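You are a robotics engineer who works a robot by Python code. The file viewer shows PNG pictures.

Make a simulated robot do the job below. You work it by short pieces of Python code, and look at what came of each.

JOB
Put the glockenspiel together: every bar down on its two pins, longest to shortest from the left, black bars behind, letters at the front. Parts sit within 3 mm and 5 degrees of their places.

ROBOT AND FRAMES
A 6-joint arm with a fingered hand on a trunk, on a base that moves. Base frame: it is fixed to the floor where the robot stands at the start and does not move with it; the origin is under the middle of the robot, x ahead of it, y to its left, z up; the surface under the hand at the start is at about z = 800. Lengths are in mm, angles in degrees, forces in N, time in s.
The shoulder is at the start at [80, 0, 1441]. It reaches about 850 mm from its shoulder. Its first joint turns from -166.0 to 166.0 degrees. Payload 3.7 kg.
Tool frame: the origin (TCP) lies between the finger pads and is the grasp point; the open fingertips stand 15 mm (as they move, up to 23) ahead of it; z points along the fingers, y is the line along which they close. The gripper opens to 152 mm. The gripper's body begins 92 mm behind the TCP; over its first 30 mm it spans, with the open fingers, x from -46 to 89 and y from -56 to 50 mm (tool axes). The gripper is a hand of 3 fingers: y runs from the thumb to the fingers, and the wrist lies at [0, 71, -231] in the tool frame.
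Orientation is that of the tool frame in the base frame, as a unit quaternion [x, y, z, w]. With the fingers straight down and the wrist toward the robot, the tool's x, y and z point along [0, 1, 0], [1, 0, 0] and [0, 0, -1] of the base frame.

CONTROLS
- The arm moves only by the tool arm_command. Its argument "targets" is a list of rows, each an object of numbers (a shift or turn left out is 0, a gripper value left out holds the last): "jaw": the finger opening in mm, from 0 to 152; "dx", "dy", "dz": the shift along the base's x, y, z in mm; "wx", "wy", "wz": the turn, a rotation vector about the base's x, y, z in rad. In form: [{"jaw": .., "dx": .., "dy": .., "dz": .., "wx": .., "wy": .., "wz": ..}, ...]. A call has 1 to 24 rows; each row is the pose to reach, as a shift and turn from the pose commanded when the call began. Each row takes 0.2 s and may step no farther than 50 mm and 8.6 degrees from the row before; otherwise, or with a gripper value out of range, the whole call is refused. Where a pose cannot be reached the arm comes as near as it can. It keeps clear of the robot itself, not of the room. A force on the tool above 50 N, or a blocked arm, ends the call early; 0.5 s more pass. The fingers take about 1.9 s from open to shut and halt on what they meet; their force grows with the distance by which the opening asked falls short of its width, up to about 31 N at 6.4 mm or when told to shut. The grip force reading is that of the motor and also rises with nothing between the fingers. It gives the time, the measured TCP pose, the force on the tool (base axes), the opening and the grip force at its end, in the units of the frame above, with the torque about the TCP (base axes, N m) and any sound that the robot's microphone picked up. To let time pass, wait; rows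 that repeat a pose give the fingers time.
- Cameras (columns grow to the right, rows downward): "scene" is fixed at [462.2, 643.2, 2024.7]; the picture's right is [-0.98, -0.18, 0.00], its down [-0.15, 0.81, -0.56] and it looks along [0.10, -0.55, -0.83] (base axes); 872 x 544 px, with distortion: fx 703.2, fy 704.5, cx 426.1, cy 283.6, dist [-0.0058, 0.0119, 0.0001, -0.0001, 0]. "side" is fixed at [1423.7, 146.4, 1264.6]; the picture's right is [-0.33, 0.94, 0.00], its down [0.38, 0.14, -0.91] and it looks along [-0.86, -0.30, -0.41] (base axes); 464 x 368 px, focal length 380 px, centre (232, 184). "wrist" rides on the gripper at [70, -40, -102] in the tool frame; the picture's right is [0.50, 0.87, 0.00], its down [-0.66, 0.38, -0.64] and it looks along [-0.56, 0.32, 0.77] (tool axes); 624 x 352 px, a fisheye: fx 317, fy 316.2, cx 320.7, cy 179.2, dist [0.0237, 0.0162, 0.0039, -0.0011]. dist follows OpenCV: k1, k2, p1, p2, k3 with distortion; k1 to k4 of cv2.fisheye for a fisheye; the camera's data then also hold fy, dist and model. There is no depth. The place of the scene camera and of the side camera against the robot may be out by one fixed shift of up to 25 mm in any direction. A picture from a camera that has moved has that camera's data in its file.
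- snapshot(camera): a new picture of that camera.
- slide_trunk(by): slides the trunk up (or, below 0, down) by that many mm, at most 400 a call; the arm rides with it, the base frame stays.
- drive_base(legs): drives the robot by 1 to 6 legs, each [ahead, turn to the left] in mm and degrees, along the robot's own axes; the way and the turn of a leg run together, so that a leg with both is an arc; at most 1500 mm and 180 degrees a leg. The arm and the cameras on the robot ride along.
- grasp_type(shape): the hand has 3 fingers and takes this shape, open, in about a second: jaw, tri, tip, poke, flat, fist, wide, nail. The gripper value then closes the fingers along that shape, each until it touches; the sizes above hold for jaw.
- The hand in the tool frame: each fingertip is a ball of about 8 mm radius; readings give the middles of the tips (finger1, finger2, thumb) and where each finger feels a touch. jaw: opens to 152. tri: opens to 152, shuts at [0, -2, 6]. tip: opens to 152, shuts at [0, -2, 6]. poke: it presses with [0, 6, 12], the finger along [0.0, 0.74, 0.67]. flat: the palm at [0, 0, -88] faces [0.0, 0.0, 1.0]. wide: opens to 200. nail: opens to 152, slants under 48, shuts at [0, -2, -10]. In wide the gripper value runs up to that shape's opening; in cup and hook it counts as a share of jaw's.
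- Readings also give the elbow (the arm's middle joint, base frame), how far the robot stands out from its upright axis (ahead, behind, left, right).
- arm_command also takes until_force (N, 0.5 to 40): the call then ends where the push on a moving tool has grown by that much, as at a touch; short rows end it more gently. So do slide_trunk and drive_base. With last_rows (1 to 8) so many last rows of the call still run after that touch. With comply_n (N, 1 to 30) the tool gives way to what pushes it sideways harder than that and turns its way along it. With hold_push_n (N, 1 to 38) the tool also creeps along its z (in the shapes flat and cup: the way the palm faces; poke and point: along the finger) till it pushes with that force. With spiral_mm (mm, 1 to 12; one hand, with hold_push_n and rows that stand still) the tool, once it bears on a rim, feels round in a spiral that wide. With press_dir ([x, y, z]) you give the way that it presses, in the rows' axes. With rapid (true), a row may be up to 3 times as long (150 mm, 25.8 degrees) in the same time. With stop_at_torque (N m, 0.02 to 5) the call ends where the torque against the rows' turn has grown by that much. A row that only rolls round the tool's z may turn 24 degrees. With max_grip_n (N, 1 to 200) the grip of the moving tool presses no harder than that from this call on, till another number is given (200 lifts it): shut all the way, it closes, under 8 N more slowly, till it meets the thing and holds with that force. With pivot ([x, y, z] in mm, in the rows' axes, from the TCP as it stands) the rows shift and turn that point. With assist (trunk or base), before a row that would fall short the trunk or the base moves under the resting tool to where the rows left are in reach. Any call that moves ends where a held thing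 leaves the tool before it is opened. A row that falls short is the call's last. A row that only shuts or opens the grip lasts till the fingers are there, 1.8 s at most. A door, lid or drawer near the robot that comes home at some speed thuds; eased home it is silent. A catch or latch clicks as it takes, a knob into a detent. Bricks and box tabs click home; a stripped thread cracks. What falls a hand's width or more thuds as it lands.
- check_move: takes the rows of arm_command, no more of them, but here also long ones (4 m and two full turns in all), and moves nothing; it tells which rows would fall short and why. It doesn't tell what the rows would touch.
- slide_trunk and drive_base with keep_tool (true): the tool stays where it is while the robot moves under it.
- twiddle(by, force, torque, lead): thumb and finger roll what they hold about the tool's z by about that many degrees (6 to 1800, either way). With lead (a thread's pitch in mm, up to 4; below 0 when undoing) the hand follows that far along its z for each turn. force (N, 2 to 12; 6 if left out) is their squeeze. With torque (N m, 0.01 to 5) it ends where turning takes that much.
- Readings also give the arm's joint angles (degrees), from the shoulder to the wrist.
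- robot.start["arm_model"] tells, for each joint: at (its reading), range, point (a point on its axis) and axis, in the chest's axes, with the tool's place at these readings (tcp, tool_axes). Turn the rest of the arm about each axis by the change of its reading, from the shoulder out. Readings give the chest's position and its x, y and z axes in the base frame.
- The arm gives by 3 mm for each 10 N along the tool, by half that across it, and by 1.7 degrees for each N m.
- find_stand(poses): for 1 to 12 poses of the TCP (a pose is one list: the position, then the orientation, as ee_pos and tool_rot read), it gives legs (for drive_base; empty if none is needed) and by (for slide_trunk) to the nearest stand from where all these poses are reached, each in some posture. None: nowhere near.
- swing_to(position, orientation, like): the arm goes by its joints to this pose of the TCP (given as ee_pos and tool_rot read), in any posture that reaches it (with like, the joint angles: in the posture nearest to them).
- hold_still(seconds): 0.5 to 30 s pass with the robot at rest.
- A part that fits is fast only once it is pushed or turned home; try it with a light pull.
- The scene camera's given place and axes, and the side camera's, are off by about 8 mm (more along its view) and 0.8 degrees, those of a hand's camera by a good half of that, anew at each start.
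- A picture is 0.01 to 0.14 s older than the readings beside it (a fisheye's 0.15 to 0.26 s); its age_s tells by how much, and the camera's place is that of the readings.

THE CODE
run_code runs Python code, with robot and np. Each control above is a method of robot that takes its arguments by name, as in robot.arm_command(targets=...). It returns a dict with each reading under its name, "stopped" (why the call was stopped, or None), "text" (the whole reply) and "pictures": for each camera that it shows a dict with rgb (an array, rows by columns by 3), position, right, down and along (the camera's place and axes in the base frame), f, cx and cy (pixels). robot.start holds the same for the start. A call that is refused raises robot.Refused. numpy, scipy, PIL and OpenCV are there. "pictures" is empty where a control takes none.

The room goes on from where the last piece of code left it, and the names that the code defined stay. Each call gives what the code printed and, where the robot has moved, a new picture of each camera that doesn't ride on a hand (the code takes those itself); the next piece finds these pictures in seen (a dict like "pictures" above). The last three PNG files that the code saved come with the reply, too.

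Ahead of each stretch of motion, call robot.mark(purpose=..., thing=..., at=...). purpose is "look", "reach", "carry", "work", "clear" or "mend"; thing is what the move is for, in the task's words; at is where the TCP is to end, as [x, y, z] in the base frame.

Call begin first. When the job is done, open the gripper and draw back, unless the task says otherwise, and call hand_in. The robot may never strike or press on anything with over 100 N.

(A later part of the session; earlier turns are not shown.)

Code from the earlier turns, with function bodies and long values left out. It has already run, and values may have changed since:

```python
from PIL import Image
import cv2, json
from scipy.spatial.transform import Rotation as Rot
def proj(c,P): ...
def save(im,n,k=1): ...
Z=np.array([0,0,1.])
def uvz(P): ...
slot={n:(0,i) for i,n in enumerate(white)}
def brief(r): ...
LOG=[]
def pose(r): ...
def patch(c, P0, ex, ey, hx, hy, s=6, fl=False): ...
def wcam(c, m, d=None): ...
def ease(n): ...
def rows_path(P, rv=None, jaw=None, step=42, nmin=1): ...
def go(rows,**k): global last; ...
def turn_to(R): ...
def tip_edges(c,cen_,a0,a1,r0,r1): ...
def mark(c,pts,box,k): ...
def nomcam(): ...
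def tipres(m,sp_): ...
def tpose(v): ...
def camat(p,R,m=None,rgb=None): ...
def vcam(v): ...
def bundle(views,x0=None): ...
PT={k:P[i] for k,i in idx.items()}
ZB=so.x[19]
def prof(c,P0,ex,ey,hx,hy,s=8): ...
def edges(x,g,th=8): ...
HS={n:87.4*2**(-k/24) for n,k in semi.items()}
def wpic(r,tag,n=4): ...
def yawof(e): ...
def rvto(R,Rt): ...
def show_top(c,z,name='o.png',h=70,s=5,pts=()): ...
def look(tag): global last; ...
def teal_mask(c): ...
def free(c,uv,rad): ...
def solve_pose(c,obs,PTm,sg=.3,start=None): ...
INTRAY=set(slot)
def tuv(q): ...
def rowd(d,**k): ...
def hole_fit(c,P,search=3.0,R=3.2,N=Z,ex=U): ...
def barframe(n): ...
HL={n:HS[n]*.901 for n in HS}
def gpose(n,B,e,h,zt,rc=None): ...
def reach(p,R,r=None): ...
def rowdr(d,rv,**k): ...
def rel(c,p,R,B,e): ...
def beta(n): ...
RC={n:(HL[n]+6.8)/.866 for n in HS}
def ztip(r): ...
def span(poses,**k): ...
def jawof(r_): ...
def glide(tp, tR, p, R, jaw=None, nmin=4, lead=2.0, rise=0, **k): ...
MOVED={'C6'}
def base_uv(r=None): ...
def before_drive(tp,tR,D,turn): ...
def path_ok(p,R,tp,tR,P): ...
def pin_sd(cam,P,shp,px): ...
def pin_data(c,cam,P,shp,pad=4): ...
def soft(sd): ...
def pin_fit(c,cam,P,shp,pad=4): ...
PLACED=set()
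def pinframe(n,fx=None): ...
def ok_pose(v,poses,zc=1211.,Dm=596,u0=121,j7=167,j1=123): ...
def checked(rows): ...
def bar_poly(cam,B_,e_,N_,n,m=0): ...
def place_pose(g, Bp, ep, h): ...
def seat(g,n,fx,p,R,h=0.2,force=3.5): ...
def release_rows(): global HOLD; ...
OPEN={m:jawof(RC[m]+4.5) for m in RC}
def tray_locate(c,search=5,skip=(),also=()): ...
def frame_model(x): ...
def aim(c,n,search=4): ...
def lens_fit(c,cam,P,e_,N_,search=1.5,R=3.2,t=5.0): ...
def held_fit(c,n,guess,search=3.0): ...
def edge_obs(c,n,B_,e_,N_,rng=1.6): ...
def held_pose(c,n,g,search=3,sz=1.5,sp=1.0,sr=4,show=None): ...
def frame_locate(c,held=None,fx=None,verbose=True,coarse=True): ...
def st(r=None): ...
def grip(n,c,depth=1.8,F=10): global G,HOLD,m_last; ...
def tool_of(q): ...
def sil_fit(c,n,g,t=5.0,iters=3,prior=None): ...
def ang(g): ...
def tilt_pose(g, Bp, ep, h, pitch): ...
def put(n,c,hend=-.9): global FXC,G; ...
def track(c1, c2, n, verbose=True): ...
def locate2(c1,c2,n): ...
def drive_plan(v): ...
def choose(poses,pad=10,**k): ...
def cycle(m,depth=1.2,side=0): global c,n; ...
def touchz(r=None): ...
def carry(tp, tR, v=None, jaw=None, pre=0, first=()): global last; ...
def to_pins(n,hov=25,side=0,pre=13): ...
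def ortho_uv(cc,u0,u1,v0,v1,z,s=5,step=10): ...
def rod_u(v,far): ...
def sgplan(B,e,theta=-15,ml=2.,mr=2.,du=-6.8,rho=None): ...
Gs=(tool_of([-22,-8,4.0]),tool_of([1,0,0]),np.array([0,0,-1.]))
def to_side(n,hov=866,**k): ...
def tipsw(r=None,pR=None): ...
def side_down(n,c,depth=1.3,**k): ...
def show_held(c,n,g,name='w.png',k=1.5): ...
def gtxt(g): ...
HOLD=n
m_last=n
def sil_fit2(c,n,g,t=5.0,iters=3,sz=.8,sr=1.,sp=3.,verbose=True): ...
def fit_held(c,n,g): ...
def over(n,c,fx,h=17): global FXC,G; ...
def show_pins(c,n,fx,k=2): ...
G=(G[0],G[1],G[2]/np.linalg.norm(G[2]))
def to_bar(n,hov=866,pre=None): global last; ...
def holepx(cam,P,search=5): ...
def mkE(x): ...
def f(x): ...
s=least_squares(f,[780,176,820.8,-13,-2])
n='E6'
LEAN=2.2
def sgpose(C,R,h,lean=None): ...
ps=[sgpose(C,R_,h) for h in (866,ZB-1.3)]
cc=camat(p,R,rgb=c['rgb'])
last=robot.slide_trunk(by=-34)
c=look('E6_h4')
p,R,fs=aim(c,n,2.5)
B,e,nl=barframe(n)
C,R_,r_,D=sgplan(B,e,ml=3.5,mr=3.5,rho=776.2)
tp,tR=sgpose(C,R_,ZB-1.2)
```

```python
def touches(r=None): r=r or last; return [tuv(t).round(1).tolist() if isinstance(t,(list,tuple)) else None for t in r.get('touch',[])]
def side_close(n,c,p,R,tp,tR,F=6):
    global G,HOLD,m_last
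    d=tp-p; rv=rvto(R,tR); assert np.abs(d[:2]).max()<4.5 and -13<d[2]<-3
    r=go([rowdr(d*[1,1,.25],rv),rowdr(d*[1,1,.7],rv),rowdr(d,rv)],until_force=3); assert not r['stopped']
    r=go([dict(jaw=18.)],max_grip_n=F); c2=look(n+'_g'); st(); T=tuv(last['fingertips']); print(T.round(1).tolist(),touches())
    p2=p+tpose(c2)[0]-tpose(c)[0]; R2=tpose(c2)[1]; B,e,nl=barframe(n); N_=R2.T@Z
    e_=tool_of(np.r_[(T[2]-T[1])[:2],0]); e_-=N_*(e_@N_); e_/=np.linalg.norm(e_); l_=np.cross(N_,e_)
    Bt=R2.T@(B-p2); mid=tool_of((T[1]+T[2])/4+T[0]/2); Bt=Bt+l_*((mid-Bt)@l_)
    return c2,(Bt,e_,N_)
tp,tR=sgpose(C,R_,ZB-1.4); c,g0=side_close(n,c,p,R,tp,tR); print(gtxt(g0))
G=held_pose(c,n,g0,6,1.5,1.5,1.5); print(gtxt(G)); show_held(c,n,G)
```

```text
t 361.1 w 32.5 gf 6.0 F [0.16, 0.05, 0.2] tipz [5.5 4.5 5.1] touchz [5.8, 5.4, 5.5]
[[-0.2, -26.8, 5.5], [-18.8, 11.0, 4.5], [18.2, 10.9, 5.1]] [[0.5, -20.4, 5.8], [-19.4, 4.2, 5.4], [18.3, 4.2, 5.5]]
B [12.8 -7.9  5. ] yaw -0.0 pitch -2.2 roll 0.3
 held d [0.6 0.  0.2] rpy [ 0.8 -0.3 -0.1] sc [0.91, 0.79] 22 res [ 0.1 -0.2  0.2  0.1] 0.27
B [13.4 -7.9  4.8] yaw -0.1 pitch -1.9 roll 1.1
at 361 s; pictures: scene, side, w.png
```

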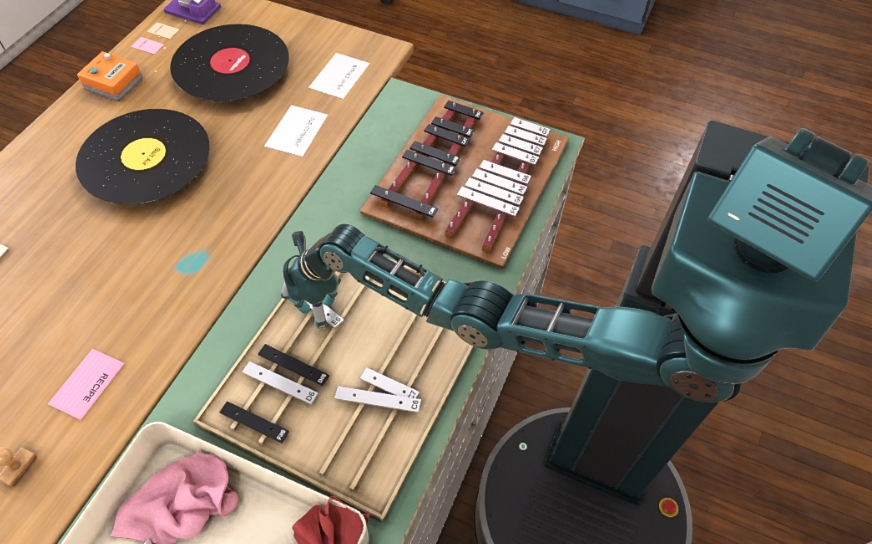

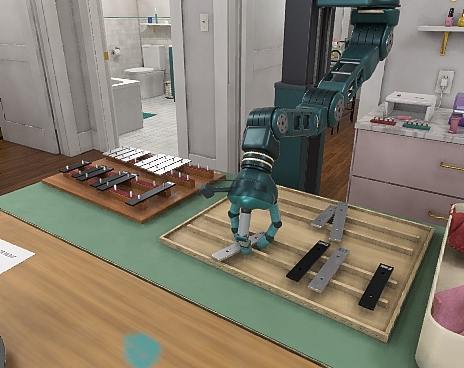

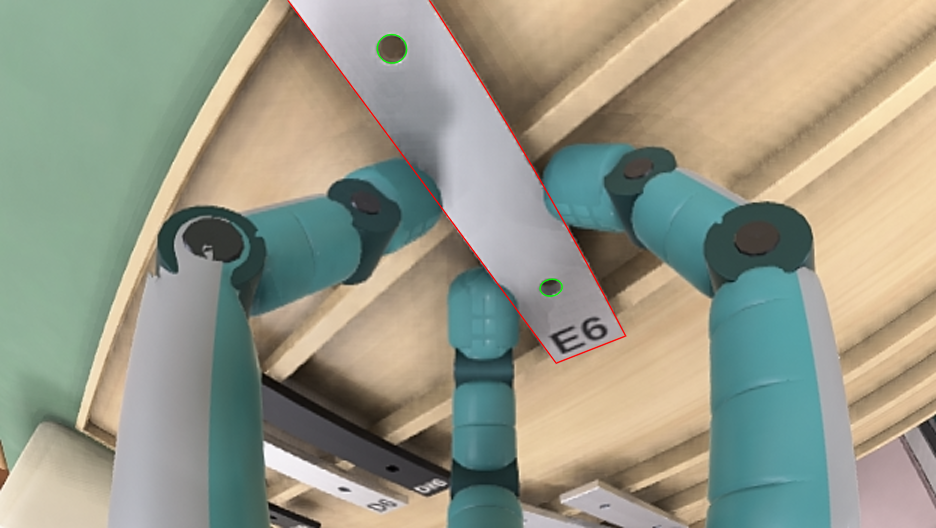

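```python
ROLL=0.
def place_pose(g,Bp,ep,h):
    # tool pose that puts the middle of the bar's underside h above the rail; ROLL>0: left edge higher
    B_,e_,N_=g; Rw=Rot.from_rotvec(ep*np.radians(ROLL)).as_matrix()@np.c_[ep,np.cross(Z,ep),Z]; R=Rw@np.c_[e_,np.cross(N_,e_),N_].T
    return Bp+Z*(h+2.5)-R@(B_-N_*2.5),R
def offs_(c,n,g,fx):
    p,R=tpose(c); Bp,ep=pinframe(n,fx); return uvz(p+R@(g[0]-g[2]*2.5)-Bp-Z*2.5).round(2),round(yawof(R@g[1])-yawof(ep),2)
HOLD=n; m_last=n; INTRAY.discard(n); ROLL=-7.
c=to_pins(n,hov=28,pre=13); st(); print(tuv(last['fingertips']).round(1).tolist())
G=fit_held(c,n,G); fx=frame_locate(c,(n,G)); print(c['pres'],offs_(c,n,G,fx)); show_pins(c,n,fx)
```

```text
touch z [5.8 5.4 5.5] [5.9 5.2 5.3]
 drive [-159.7, 1.3] None [125.5 -46.8  77.5]
 t 366.3 w 32.5 gf 6.5 F [0.38, -0.16, -0.68] tipz [7.4 5.5 5.1] touchz [5.6, 5.1, 5.6]
[[0.4, -26.1, 7.4], [-17.9, 10.8, 5.5], [18.2, 10.9, 5.1]]
 held d [ 0.5 -0.5  0.7] rpy [-0.1  0.5 -0.1] sc [0.72, 0.67] 21 res [ 0.4 -0.2  0.2 -0.1] 0.24
 held B [14.  -8.4  4.2] yaw -0.1 pitch -2.4 roll 1.1
 frame [ 564.73 -112.72   -0.34  834.78] pins [1 2 0 0] med res 0.2
{(0, 0): [-0.2, 0.1], (1, 0): [0.3, 0.2], (1, 1): [-0.1, -0.3]} (array([ 2.58, -2.22, 27.61]), np.float64(-0.19))
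at 366 s; pictures: scene, side, w.png
```

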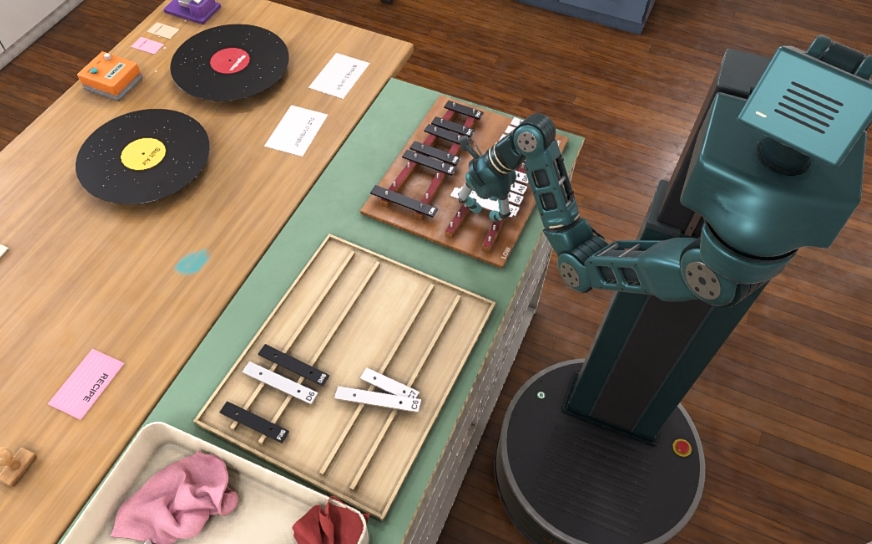

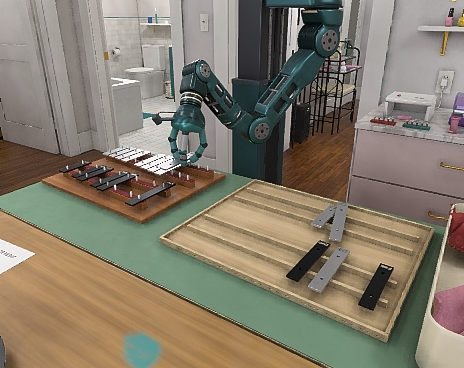

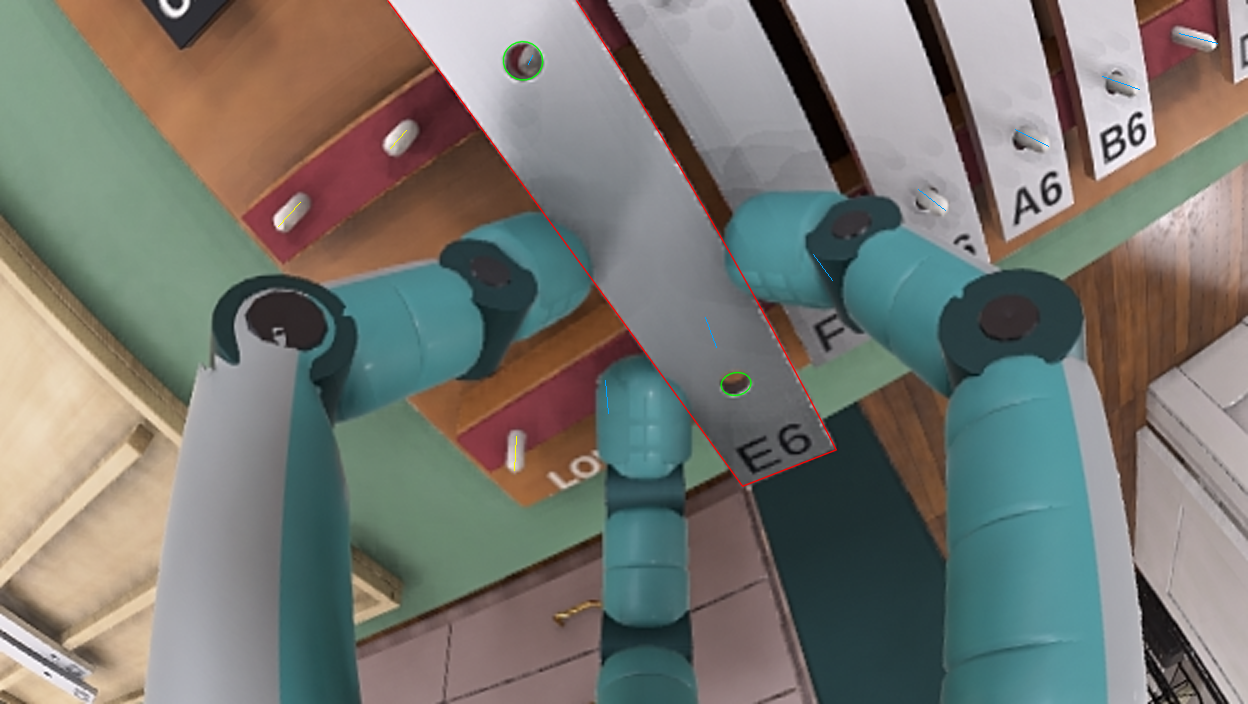

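```python
c1=c; c,fx=over(n,c1,fx,h=17.5); o,yw=offs_(c,n,G,fx); print(c.get('pres'),o,yw); show_pins(c,n,fx); Image.open('w.png').save('w0.png')
assert np.abs(o[:2]).max()<2.5 and abs(yw)<1
p,R=tpose(c); r=seat(G,n,fx,p,R,h=6,force=3)
c=look(n+'_s'); st(); print(touches(),offs_(c,n,G,fx)); save(c['rgb'],'w.png',1.6)
```

```text
held d [-0.  0. -0.] rpy [-0.1  0.  -0.1] sc [0.74, 0.72] 20 res [ 0.3 -0.2 -0.1  0.1] 0.17
 held B [14.  -8.4  4.2] yaw -0.2 pitch -2.4 roll 1.0
 frame [ 564.33 -112.06   -0.29  834.69] pins [1 2 0 0] med res 0.13
 tracked 4 med res 0.19
 pins vs track [-0.55  0.47  0.07] near pins 3
 off [ 0.05 -1.07 17.91] yaw -0.17
{(0, 0): [-0.1, 0.1], (1, 0): [0.1, 0.2], (1, 1): [-0.0, -0.2]} [ 0.04 -1.39 17.93] -0.17
STOPPED: stopped in row 4: the force on the tool changed by as much as was asked; the commanded pose now lies on the row's line, as far along as the tool got
 t 369.6 w 32.3 gf 6.2 F [0.01, -0.45, -0.62] tipz [7.4 4.7 5.4] touchz [5.7, 4.3, 5.0]
[[-0.4, -21.3, 5.7], [-18.5, 6.5, 4.3], [18.5, 3.8, 5.0]] (array([-0.67, -0.15, 12.16]), np.float64(0.28))
at 370 s; pictures: scene, side, w0.png, w.png
```

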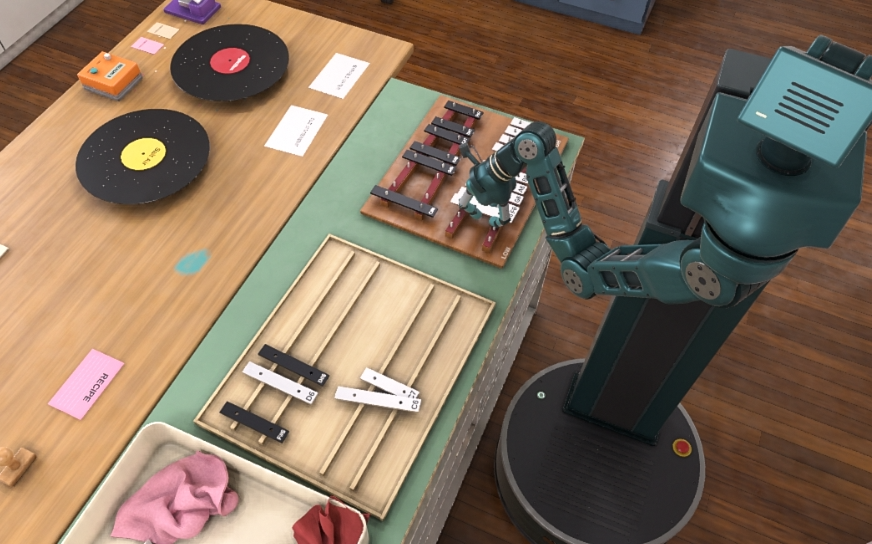

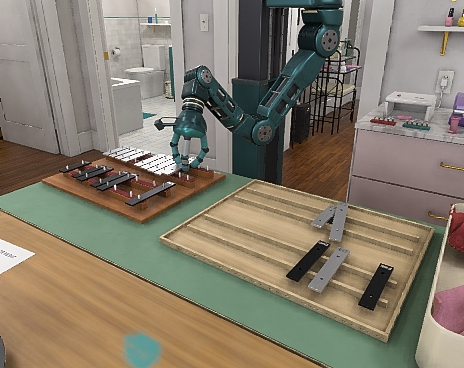

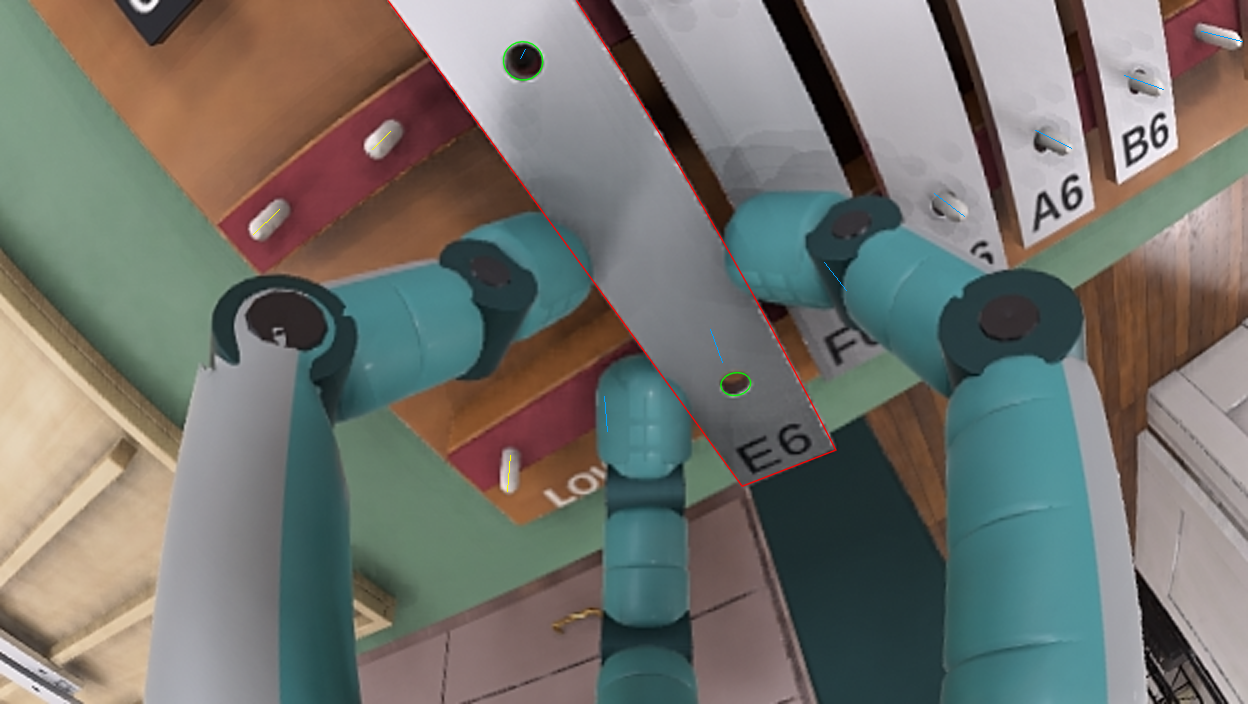

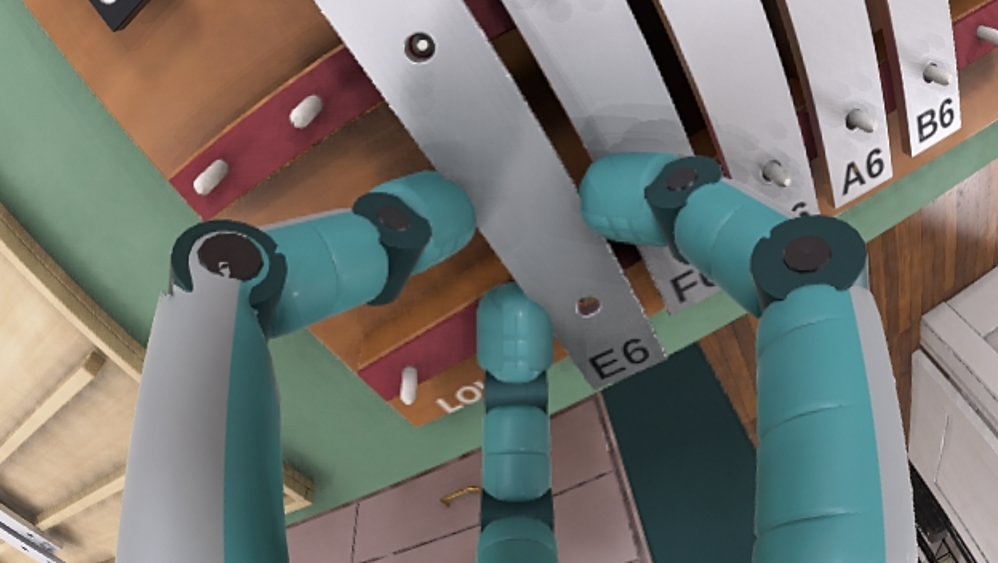

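```python
print(r['text'][:330]); G2=fit_held(c,n,G); f2=frame_locate(c,(n,G2),fx=fx,coarse=False); print(c['pres'],offs_(c,n,G2,f2))
p,R=tpose(c); Pm=frame_model(f2)[0]; r_,i_=slot[n]
for sg,k_ in((1,(r_+1,i_)),(-1,(r_,i_))): print('hole bottom - pin tip',uvz(p+R@(G2[0]+G2[1]*sg*HS[n]*.9965/2-G2[2]*5)-Pm[k_]-Z*14).round(1))
print([uvz(t-pinframe(n,f2)[0]).round(1) for t in tipsw(pR=(p,R))])
im=show_held(c,n,G2,None,6); cc=vcam(c)
for k_,P_ in Pm.items():
    q=(proj(cc,np.array([P_,P_+Z*14]))+.5)*6; cv2.line(im,tuple(q[0].astype(int).tolist()),tuple(q[1].astype(int).tolist()),(0,160,255),1)
save(im[:1500,1300:2800],'w.png',.75)
```

```text
clock: 369.1
ee_pos: [486.1, -304.0, 854.8]
tool_rot: [0.792, -0.606, 0.045, 0.055]
ft_force: [0.6, 1.1, -0.3]
wrist_torque: [0.02, -0.02, 0.03]
gripper_width: 32.3
grip_force: 6.3
shape: wide
fingertips: [[22.8, 12.7, 7.4], [-17.0, 10.0, 4.7], [-0.2, -19.7, 5.4]]
touch: [[18.2, 11.0, 6.4], [-11.3, 12.4, 5.2], [6.2, -17.0, 4.9]]
 held d [ 0.3 -0.3  0. ] rpy [-0.4 -0.  -0.3] sc [0.81, 0.7] 21 res [ 0.3 -0.1 -1.3  0.4] 0.17
 held B [14.3 -8.7  4.2] yaw -0.5 pitch -2.4 roll 0.5
 frame [ 563.69 -112.36   -0.3   834.92] pins [1 2 0 0] med res 0.2
{(0, 0): [-0.2, -0.2], (1, 0): [-0.1, 0.5], (1, 1): [0.2, -0.3]} (array([ 0.32, -0.13, 12.  ]), np.float64(0.02))
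hole bottom - pin tip [ 0.3 -0.4 -1.9]
hole bottom - pin tip [ 0.3 -0.5 -2. ]
[array([-13.4, -17.6,  15.6]), array([-31.2,  18.1,  12.7]), array([ 3. , 18.6, 13.4])]
at 370 s; pictures: w.png
```

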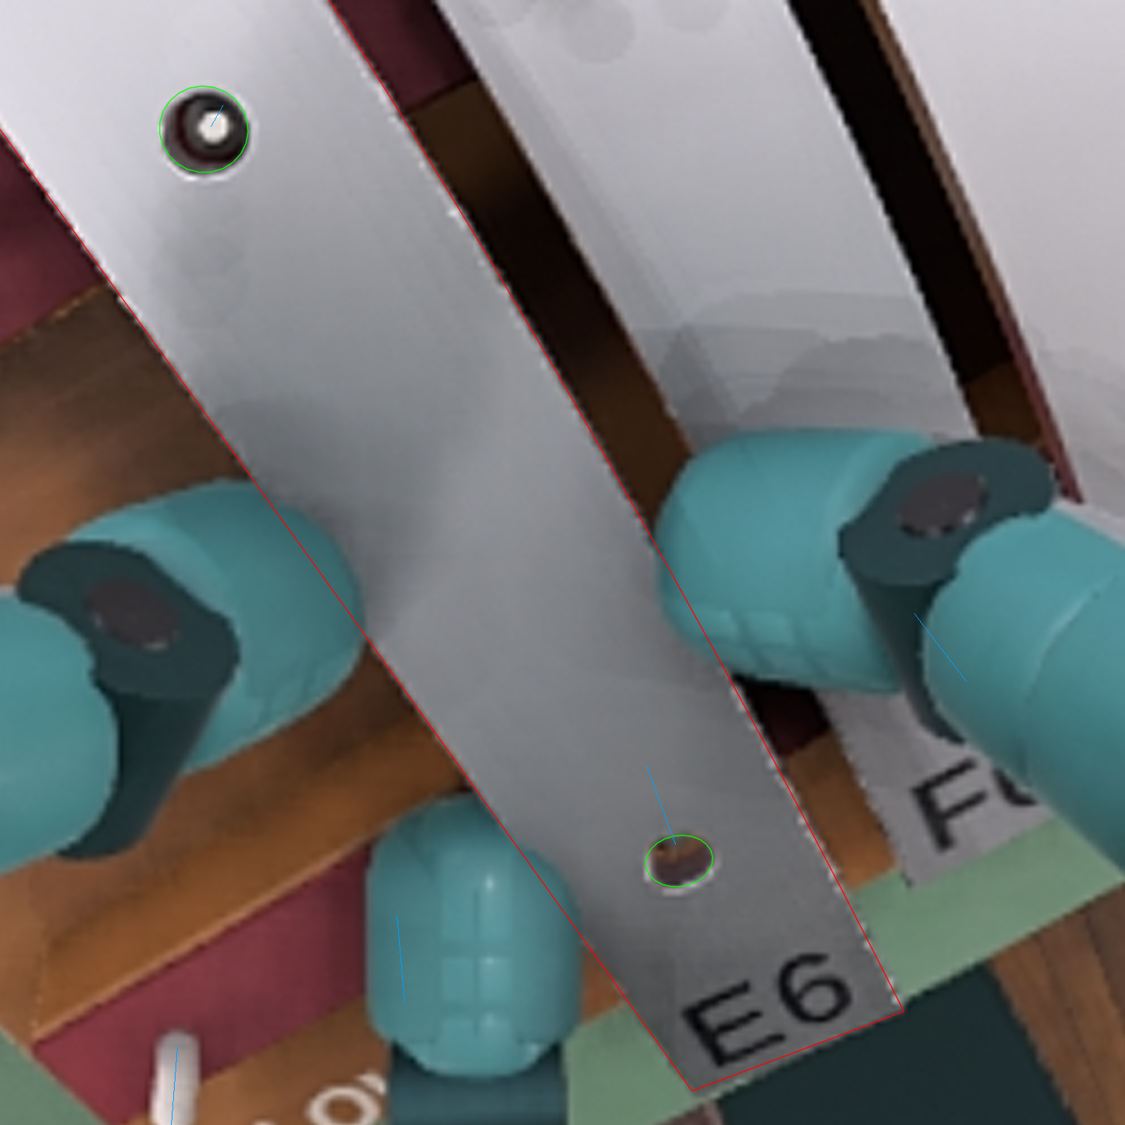

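```python
G=G2; r=go([rowd(Z*-1.5),rowd(Z*-3),rowd(Z*-4.5)],until_force=4.5); print(r['ft_force'],r['wrist_torque'],touches())
c=look(n+'_s2'); st(); print(touches(),tuv(last['fingertips']).round(1).tolist(),last['wrist_torque']); G2=fit_held(c,n,G); print(offs_(c,n,G2,f2)); save(c['rgb'],'w.png',1.6)
```

```text
STOPPED: stopped in row 3: the force on the tool changed by as much as was asked; the commanded pose now lies on the row's line, as far along as the tool got
[-0.4, -2.7, 0.3] [0.04, 0.0, 0.04] [[0.2, -22.5, 6.3], [-19.6, 10.2, 3.1], [17.6, 3.7, 5.3]]
 t 371.4 w 31.5 gf 5.8 F [-0.35, -2.41, 1.04] tipz [6.7 4.7 4.6] touchz [5.7, 3.4, 5.0]
[[0.1, -21.2, 5.7], [-20.0, 11.2, 3.4], [16.8, 3.6, 5.0]] [[-0.6, -27.5, 6.7], [-17.2, 9.7, 4.7], [17.6, 10.1, 4.6]] [0.04, 0.03, 0.07]
 held d [ 0.4 -0.2 -0.2] rpy [-0.   0.7  0.1] sc [0.79, 0.66] 20 res [-0.   0.  -0.9  0.4] 0.24
 held B [14.7 -8.9  4.4] yaw -0.3 pitch -3.1 roll 0.5
(array([ 0.54, -1.02, 10.49]), np.float64(0.16))
at 371 s; pictures: scene, side, w.png
```

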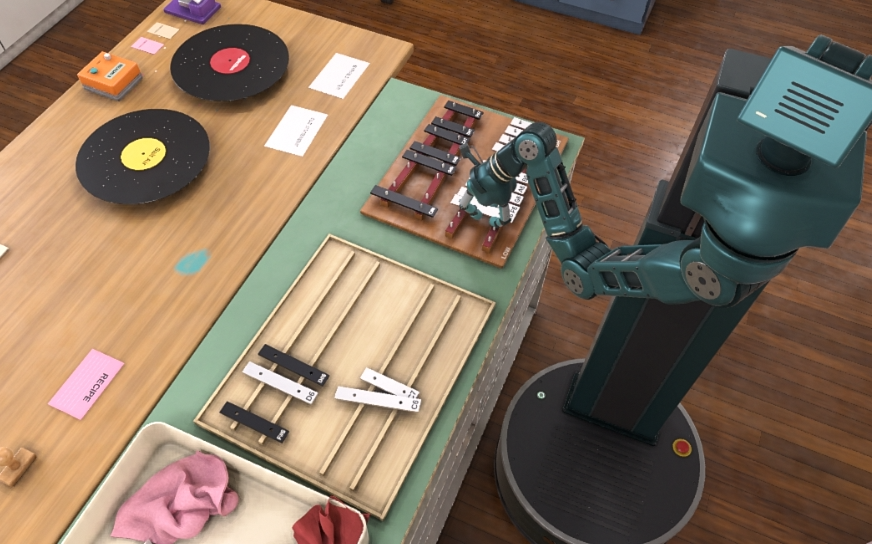

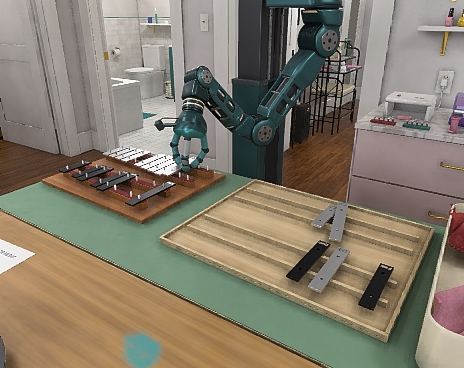

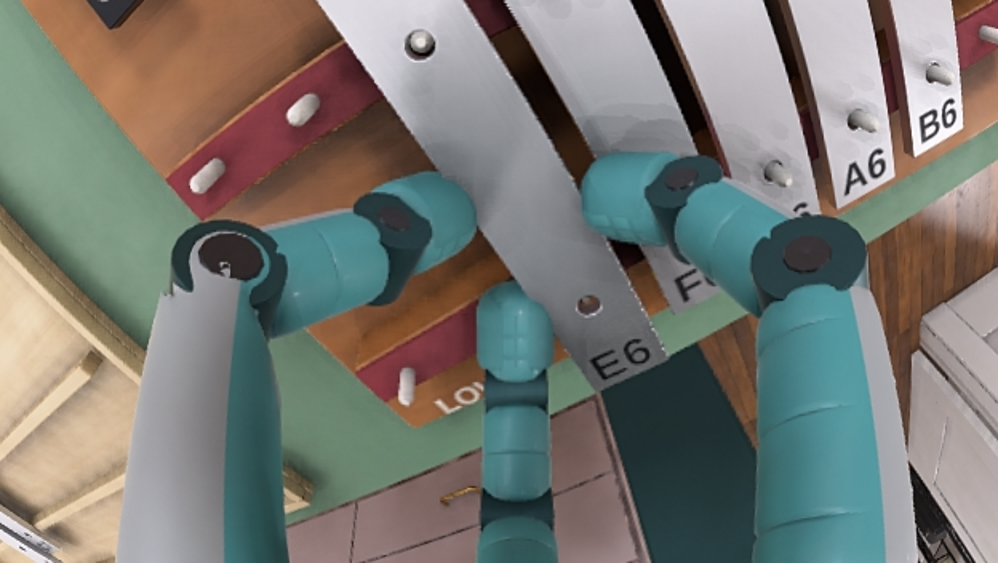

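```python
Bp,ep=pinframe(n,f2); lp=np.cross(Z,ep)
robot.mark(purpose='clear',thing='bar E6',at=(pose(last)[0]+ep*8+Z*20).tolist())
release_rows(); r=go([rowd(ep*3.5-lp*.3,jaw=44.),rowd(ep*7.5-lp*.8+Z*.7,jaw=44.)]); print(r['ft_force'],r.get('sound'),touches())
c=look('E6_r'); st()
p,R=tpose(c); g=(R.T@(Bp+Z*5-p),R.T@ep,R.T@Z); show_held(c,n,g,'w.png',1.6)
```

```text
[-2.6, -6.3, 3.8] None [None, [-31.3, 22.2, 0.5], None]
 t 372.8 w 43.7 gf 0.0 F [-2.86, -7.32, 3.18] tipz [5.9 5.6 6.1] touchz [None, 0.5, None]
at 373 s; pictures: scene, side, w.png
```

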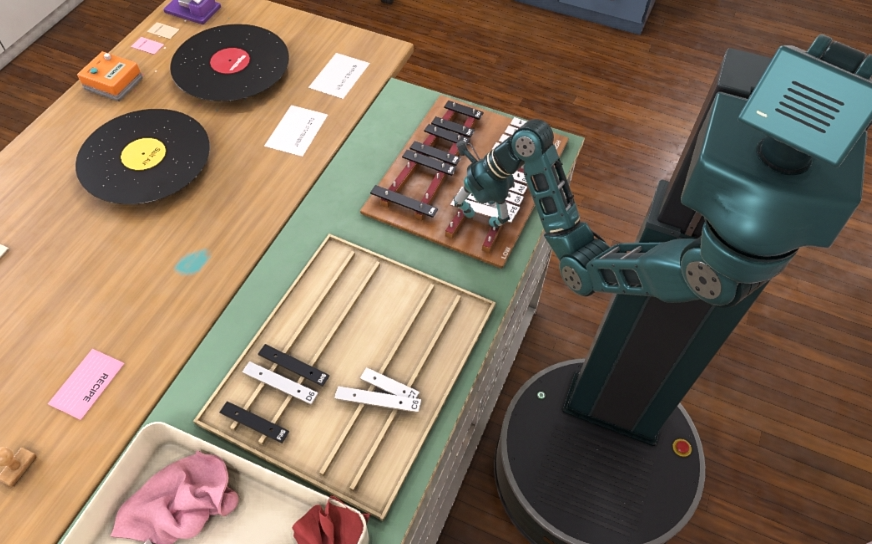

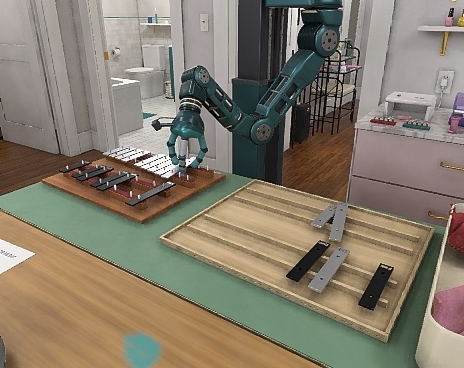

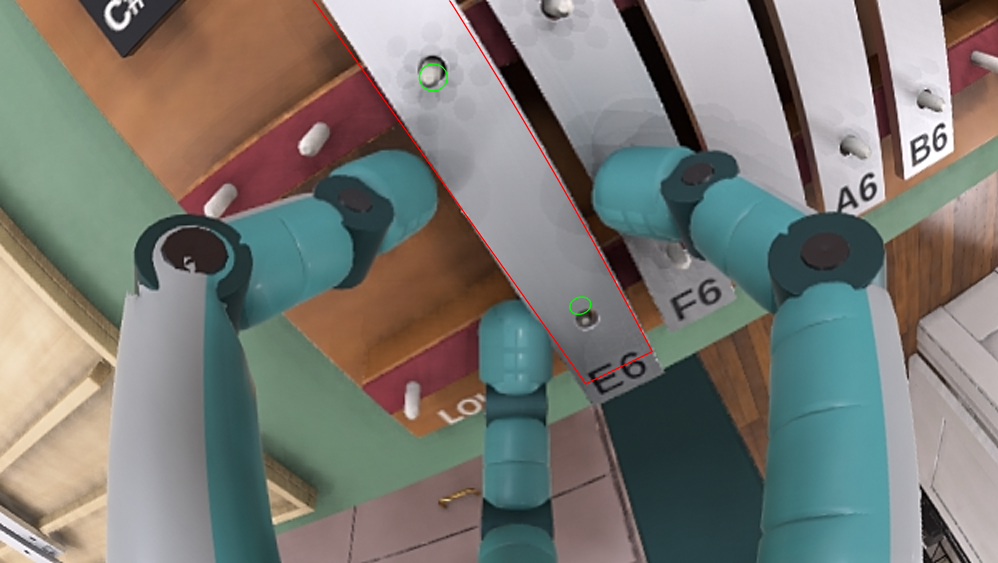

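```python
r=go([rowd(ep*2.5+Z*3),rowd(ep*4+Z*10),rowd(ep*4+Z*20)]); print(r['ft_force'],r.get('sound'),touches())
c=look('E6_r2'); st()
f3=frame_locate(c,None,fx=f2,coarse=False); p,R=tpose(c); Bp,ep=pinframe(n,f3); g=(R.T@(Bp+Z*5-p),R.T@ep,R.T@Z); show_held(c,n,g,'w.png',1.6)
```

```text
[-0.7, 0.0, -0.3] None []
 t 374.4 w 44.5 gf 0.1 F [-0.14, -0.02, -0.17] tipz [5.9 5.9 6.1] touchz []
 frame [ 564.34 -112.14   -0.42  835.12] pins [1 2 0 0] med res 0.26
at 374 s; pictures: scene, side, w.png
```

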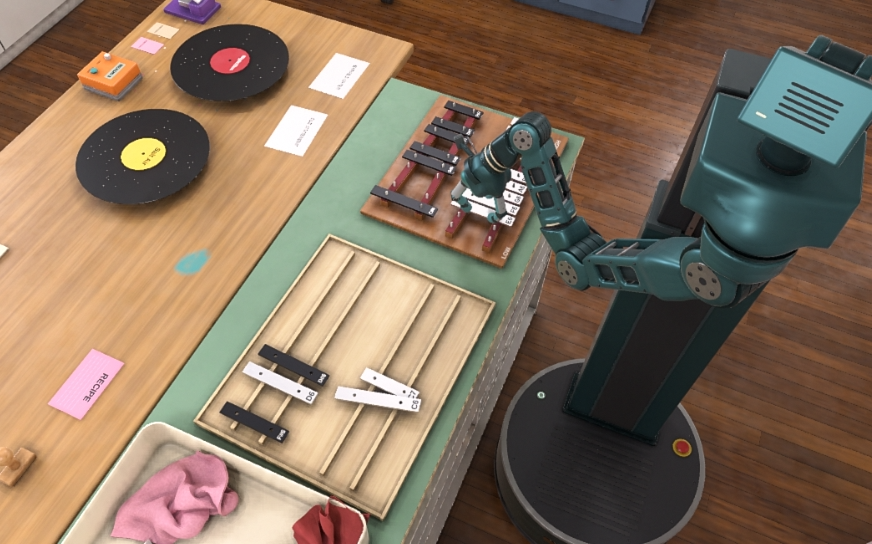

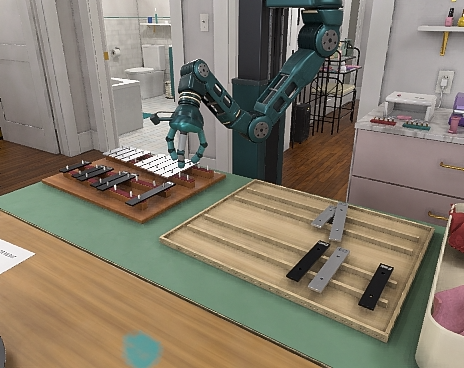

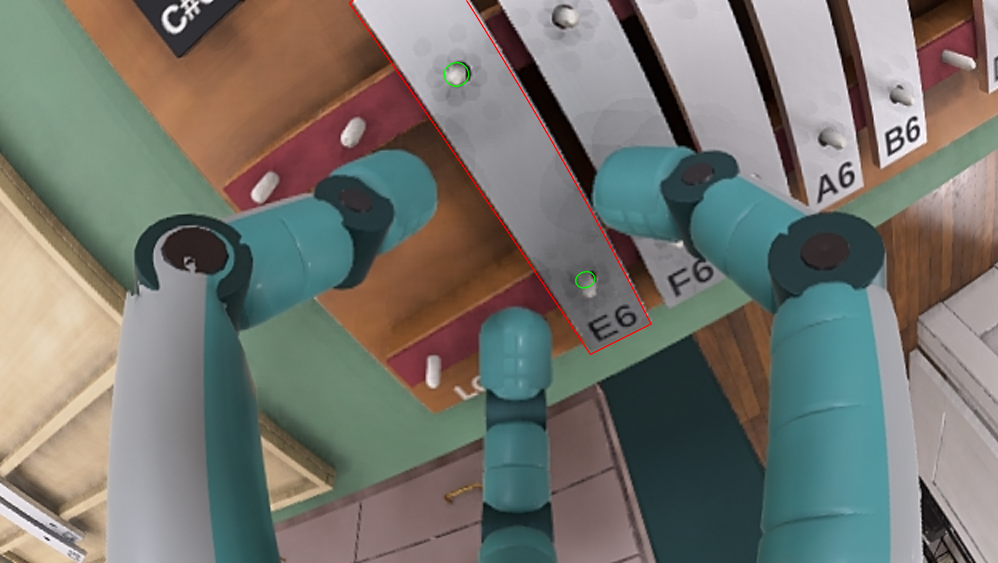

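```python
def grip(n,c,depth=1.8,F=10):
    global HOLD,G,m_last
    for stage in (0,1):
        p,R,fs=aim(c,n,4 if stage==0 else 2.5); assert min(f[2] for f in fs)>.5 and abs(np.linalg.norm(fs[0][0]-fs[1][0])-HS[n])<1.5
        for j in (0,1): PT[('h',n,j)]=fs[j][0]
        B,e,nl=barframe(n); tp,tR=gpose(n,B,e,ZB-depth,ztip(RC[n]))
        if stage==0:
            r=glide(tp+Z*12,tR,p,R,nmin=4,lead=3); assert not r['stopped']; c=look(n+'_h2')
    d=tp-p; rv=rvto(R,tR); print(' last bit',uvz(d)); assert np.abs(d[:2]).max()<4.5 and -16<d[2]<-3
    r=go([rowdr(d*[1,1,.25],rv),rowdr(d*[1,1,.7],rv),rowdr(d,rv)],until_force=3); assert not r['stopped']
    r=go([dict(jaw=jawof(RC[n]-float(np.interp(RC[n],[68,85],[14,19]))))],max_grip_n=F)
    for i in range(4):
        if r['grip_force']>.8*F and sum(isinstance(t,list) for t in r.get('touch',[]))>=2: break
        r=go([dict(),dict()])
    st(); T=np.array(r['fingertips']); span_=np.linalg.norm(T[1]-T[2])-2*HL[n]; assert 8<span_<17.5,span_
    mid=(T[1]+T[2])/2; Bt=tR.T@(B-tp); N_=tR.T@Z; e_=tR.T@e
    G=(mid+N_*((Bt-mid)@N_)-e_*1.2-np.cross(N_,e_)*1.2,e_,N_); HOLD=n; m_last=n; INTRAY.discard(n)
ROLL=0.; n='F#6'; OPEN[n]=jawof(RC[n]+7); print(PLACED,INTRAY)
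c=to_bar(n,pre=0); st(); p,R,fs=aim(c,n,4); save(c['rgb'],'w.png',1.3); print(base_uv(),reach(*pose(last)))
```

```text
{'E6', 'C#7', 'G7', 'F#7', 'G6', 'C#6', 'E7', 'F7', 'G#6', 'D7', 'B6', 'D#7', 'A6', 'F6', 'A#6'} {'C7', 'D6', 'F#6', 'D#6', 'C6'}
 drive [301.8, -1.6] None [109.2 247.4  76. ]
 t 379.9 w 166.3 gf 0.1 F [0.24, -0.17, -0.29] tipz [2.  1.6 2. ] touchz []
 locate [ 0.5  1.6 -0.3  0.1] z [-0.4, -0.1] n 4 | holes [([-0.3, -0.5], 0.75), ([-0.2, 0.3], 0.78)]
(np.float64(109.18607984460579), np.float64(247.27806204386056), 76.1) (array([ 83.82,  64.57,  43.64,   6.13, -73.18, 153.66]), np.float64(586.4038277781066))
at 380 s; pictures: scene, side, w.png
```

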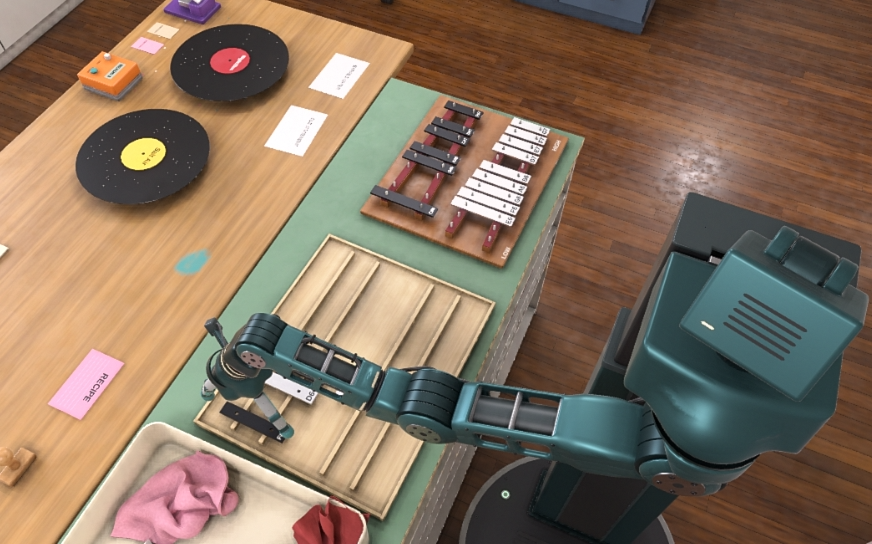

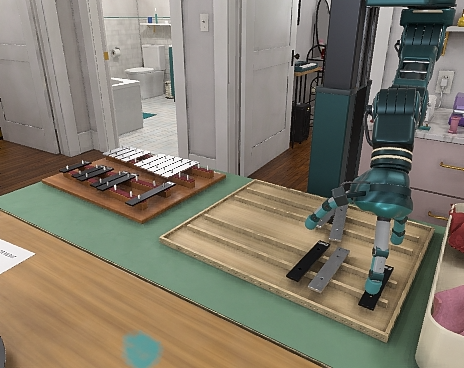

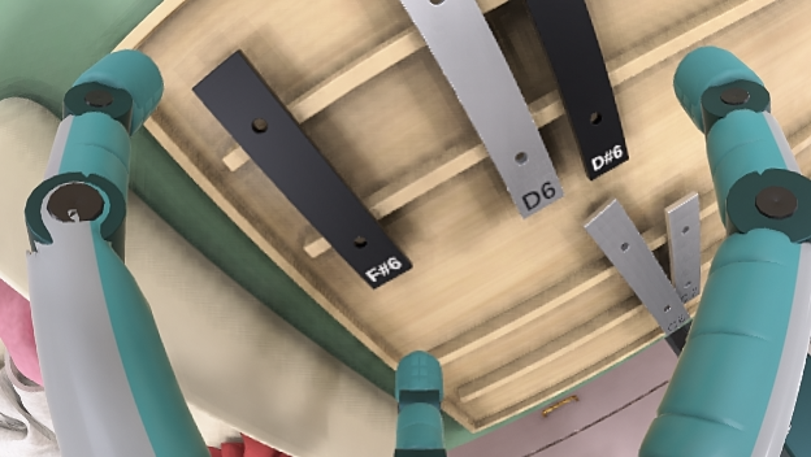

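```python
grip(n,c,1.7); print(touches(),tuv(last['fingertips']).round(1).tolist())
c=wpic(last,'F#6_g'); g=sil_fit2(c,n,G,sz=2); print(gtxt(G)); show_held(c,n,g,k=1.3)
```

```text
locate [ 0.5  1.6 -0.3  0.1] z [-0.4, -0.1] n 4 | holes [([-0.3, -0.5], 0.75), ([-0.2, 0.3], 0.78)]
 locate [ 1.4  2.3 -0.1 -0. ] z [-0.4, -0.0] n 4 | holes [([0.0, 0.1], 0.82), ([0.0, -0.0], 0.76)]
 last bit [  1.47  -1.62 -10.34]
 t 383.7 w 141.9 gf 10.0 F [0.1, 0.15, 0.13] tipz [7.6 6.  4. ] touchz [None, 5.3, 3.6]
[None, [-62.6, 39.7, 5.3], [70.5, 44.1, 3.6]] [[0.6, -65.4, 7.6], [-68.1, 39.5, 6.0], [75.8, 44.0, 4.0]]
 sil B [-1.2 43.6  4.4] yaw 0.2 pitch -0.9 roll 10.9 bias 0.10 cost 0.0048 n 2576
B [ 2.6 40.3  4. ] yaw 0.0 pitch -0.0 roll 11.0
at 384 s; pictures: scene, side, w.png
```

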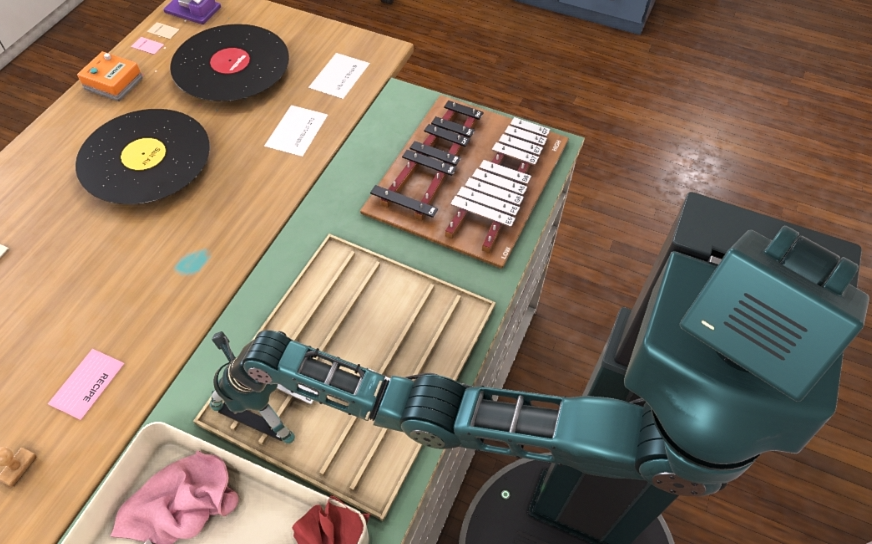

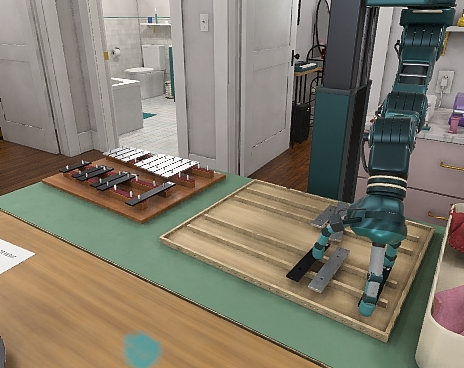

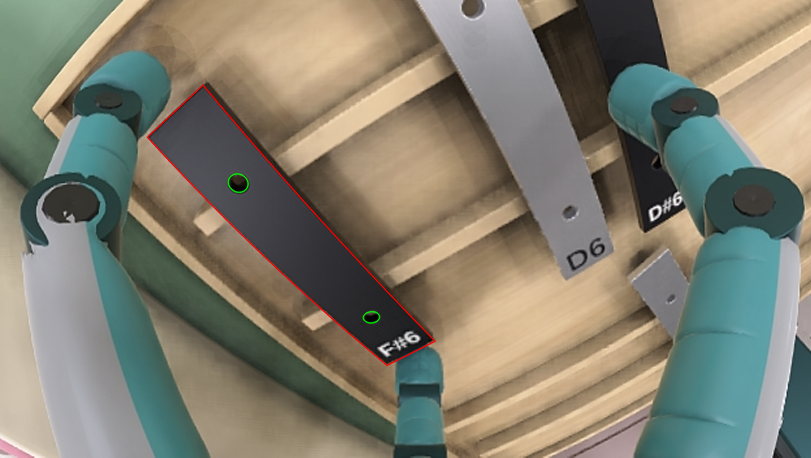

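```python
c=look('F#6_g2'); st(); print(touches(),tuv(last['fingertips']).round(1).tolist(),last['ee_pos'],LOG[-3]['read']['ee_pos'])
g=sil_fit2(c,n,G,sz=2); g=sil_fit2(c,n,g,sz=2); show_held(c,n,g,k=1.5)
print('ball centres below top',[round(float((g[0]-np.array(t))@g[2]),1) for t in last['fingertips']])
for i in (92,100):
    a=held_pose(LOG[i],LOG[i]['tag'][:2],(tool_of([-2,40,3.]),G[1],G[2]),5,3,3); print(LOG[i]['tag'],[round(float((a[0]-np.array(t))@a[2]),1) for t in LOG[i]['read']['fingertips']])
```

```text
t 384.2 w 130.6 gf 10.2 F [0.19, 0.27, 1.85] tipz [7.7 6.  4.6] touchz [None, 4.5, 5.1]
[None, [-61.3, 39.3, 4.5], [69.7, 43.8, 5.1]] [[-0.1, -54.3, 7.7], [-68.1, 39.5, 6.0], [75.8, 44.1, 4.6]] [827.4, 185.9, 834.2] [825.4, 189.1, 843.3]
 sil B [ 2.8 41.9  5.6] yaw 2.3 pitch -1.9 roll 10.5 bias 0.12 cost 0.0098 n 2595
 sil B [ 2.8 41.9  5.6] yaw 2.3 pitch -1.9 roll 10.4 bias 0.10 cost 0.0096 n 2587
ball centres below top [-15.0, 2.8, -3.5]
 held d [ 0.3 -2.   0.3] rpy [ 1.7  0.2 -0.9] sc [0.93, 0.69] 37 res [ 0.5 -0.5 -0.2  0.3] 0.18
G6_f [-14.7, 2.5, 3.6]
 held d [ 0.4  0.7 -1.7] rpy [ 2.   0.2 -1.3] sc [0.93, 0.78] 35 res [-0.2  0.1 -0.1  0.3] 0.22
F6_f [-17.1, 1.0, 1.0]
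at 384 s; pictures: scene, side, w.png
```

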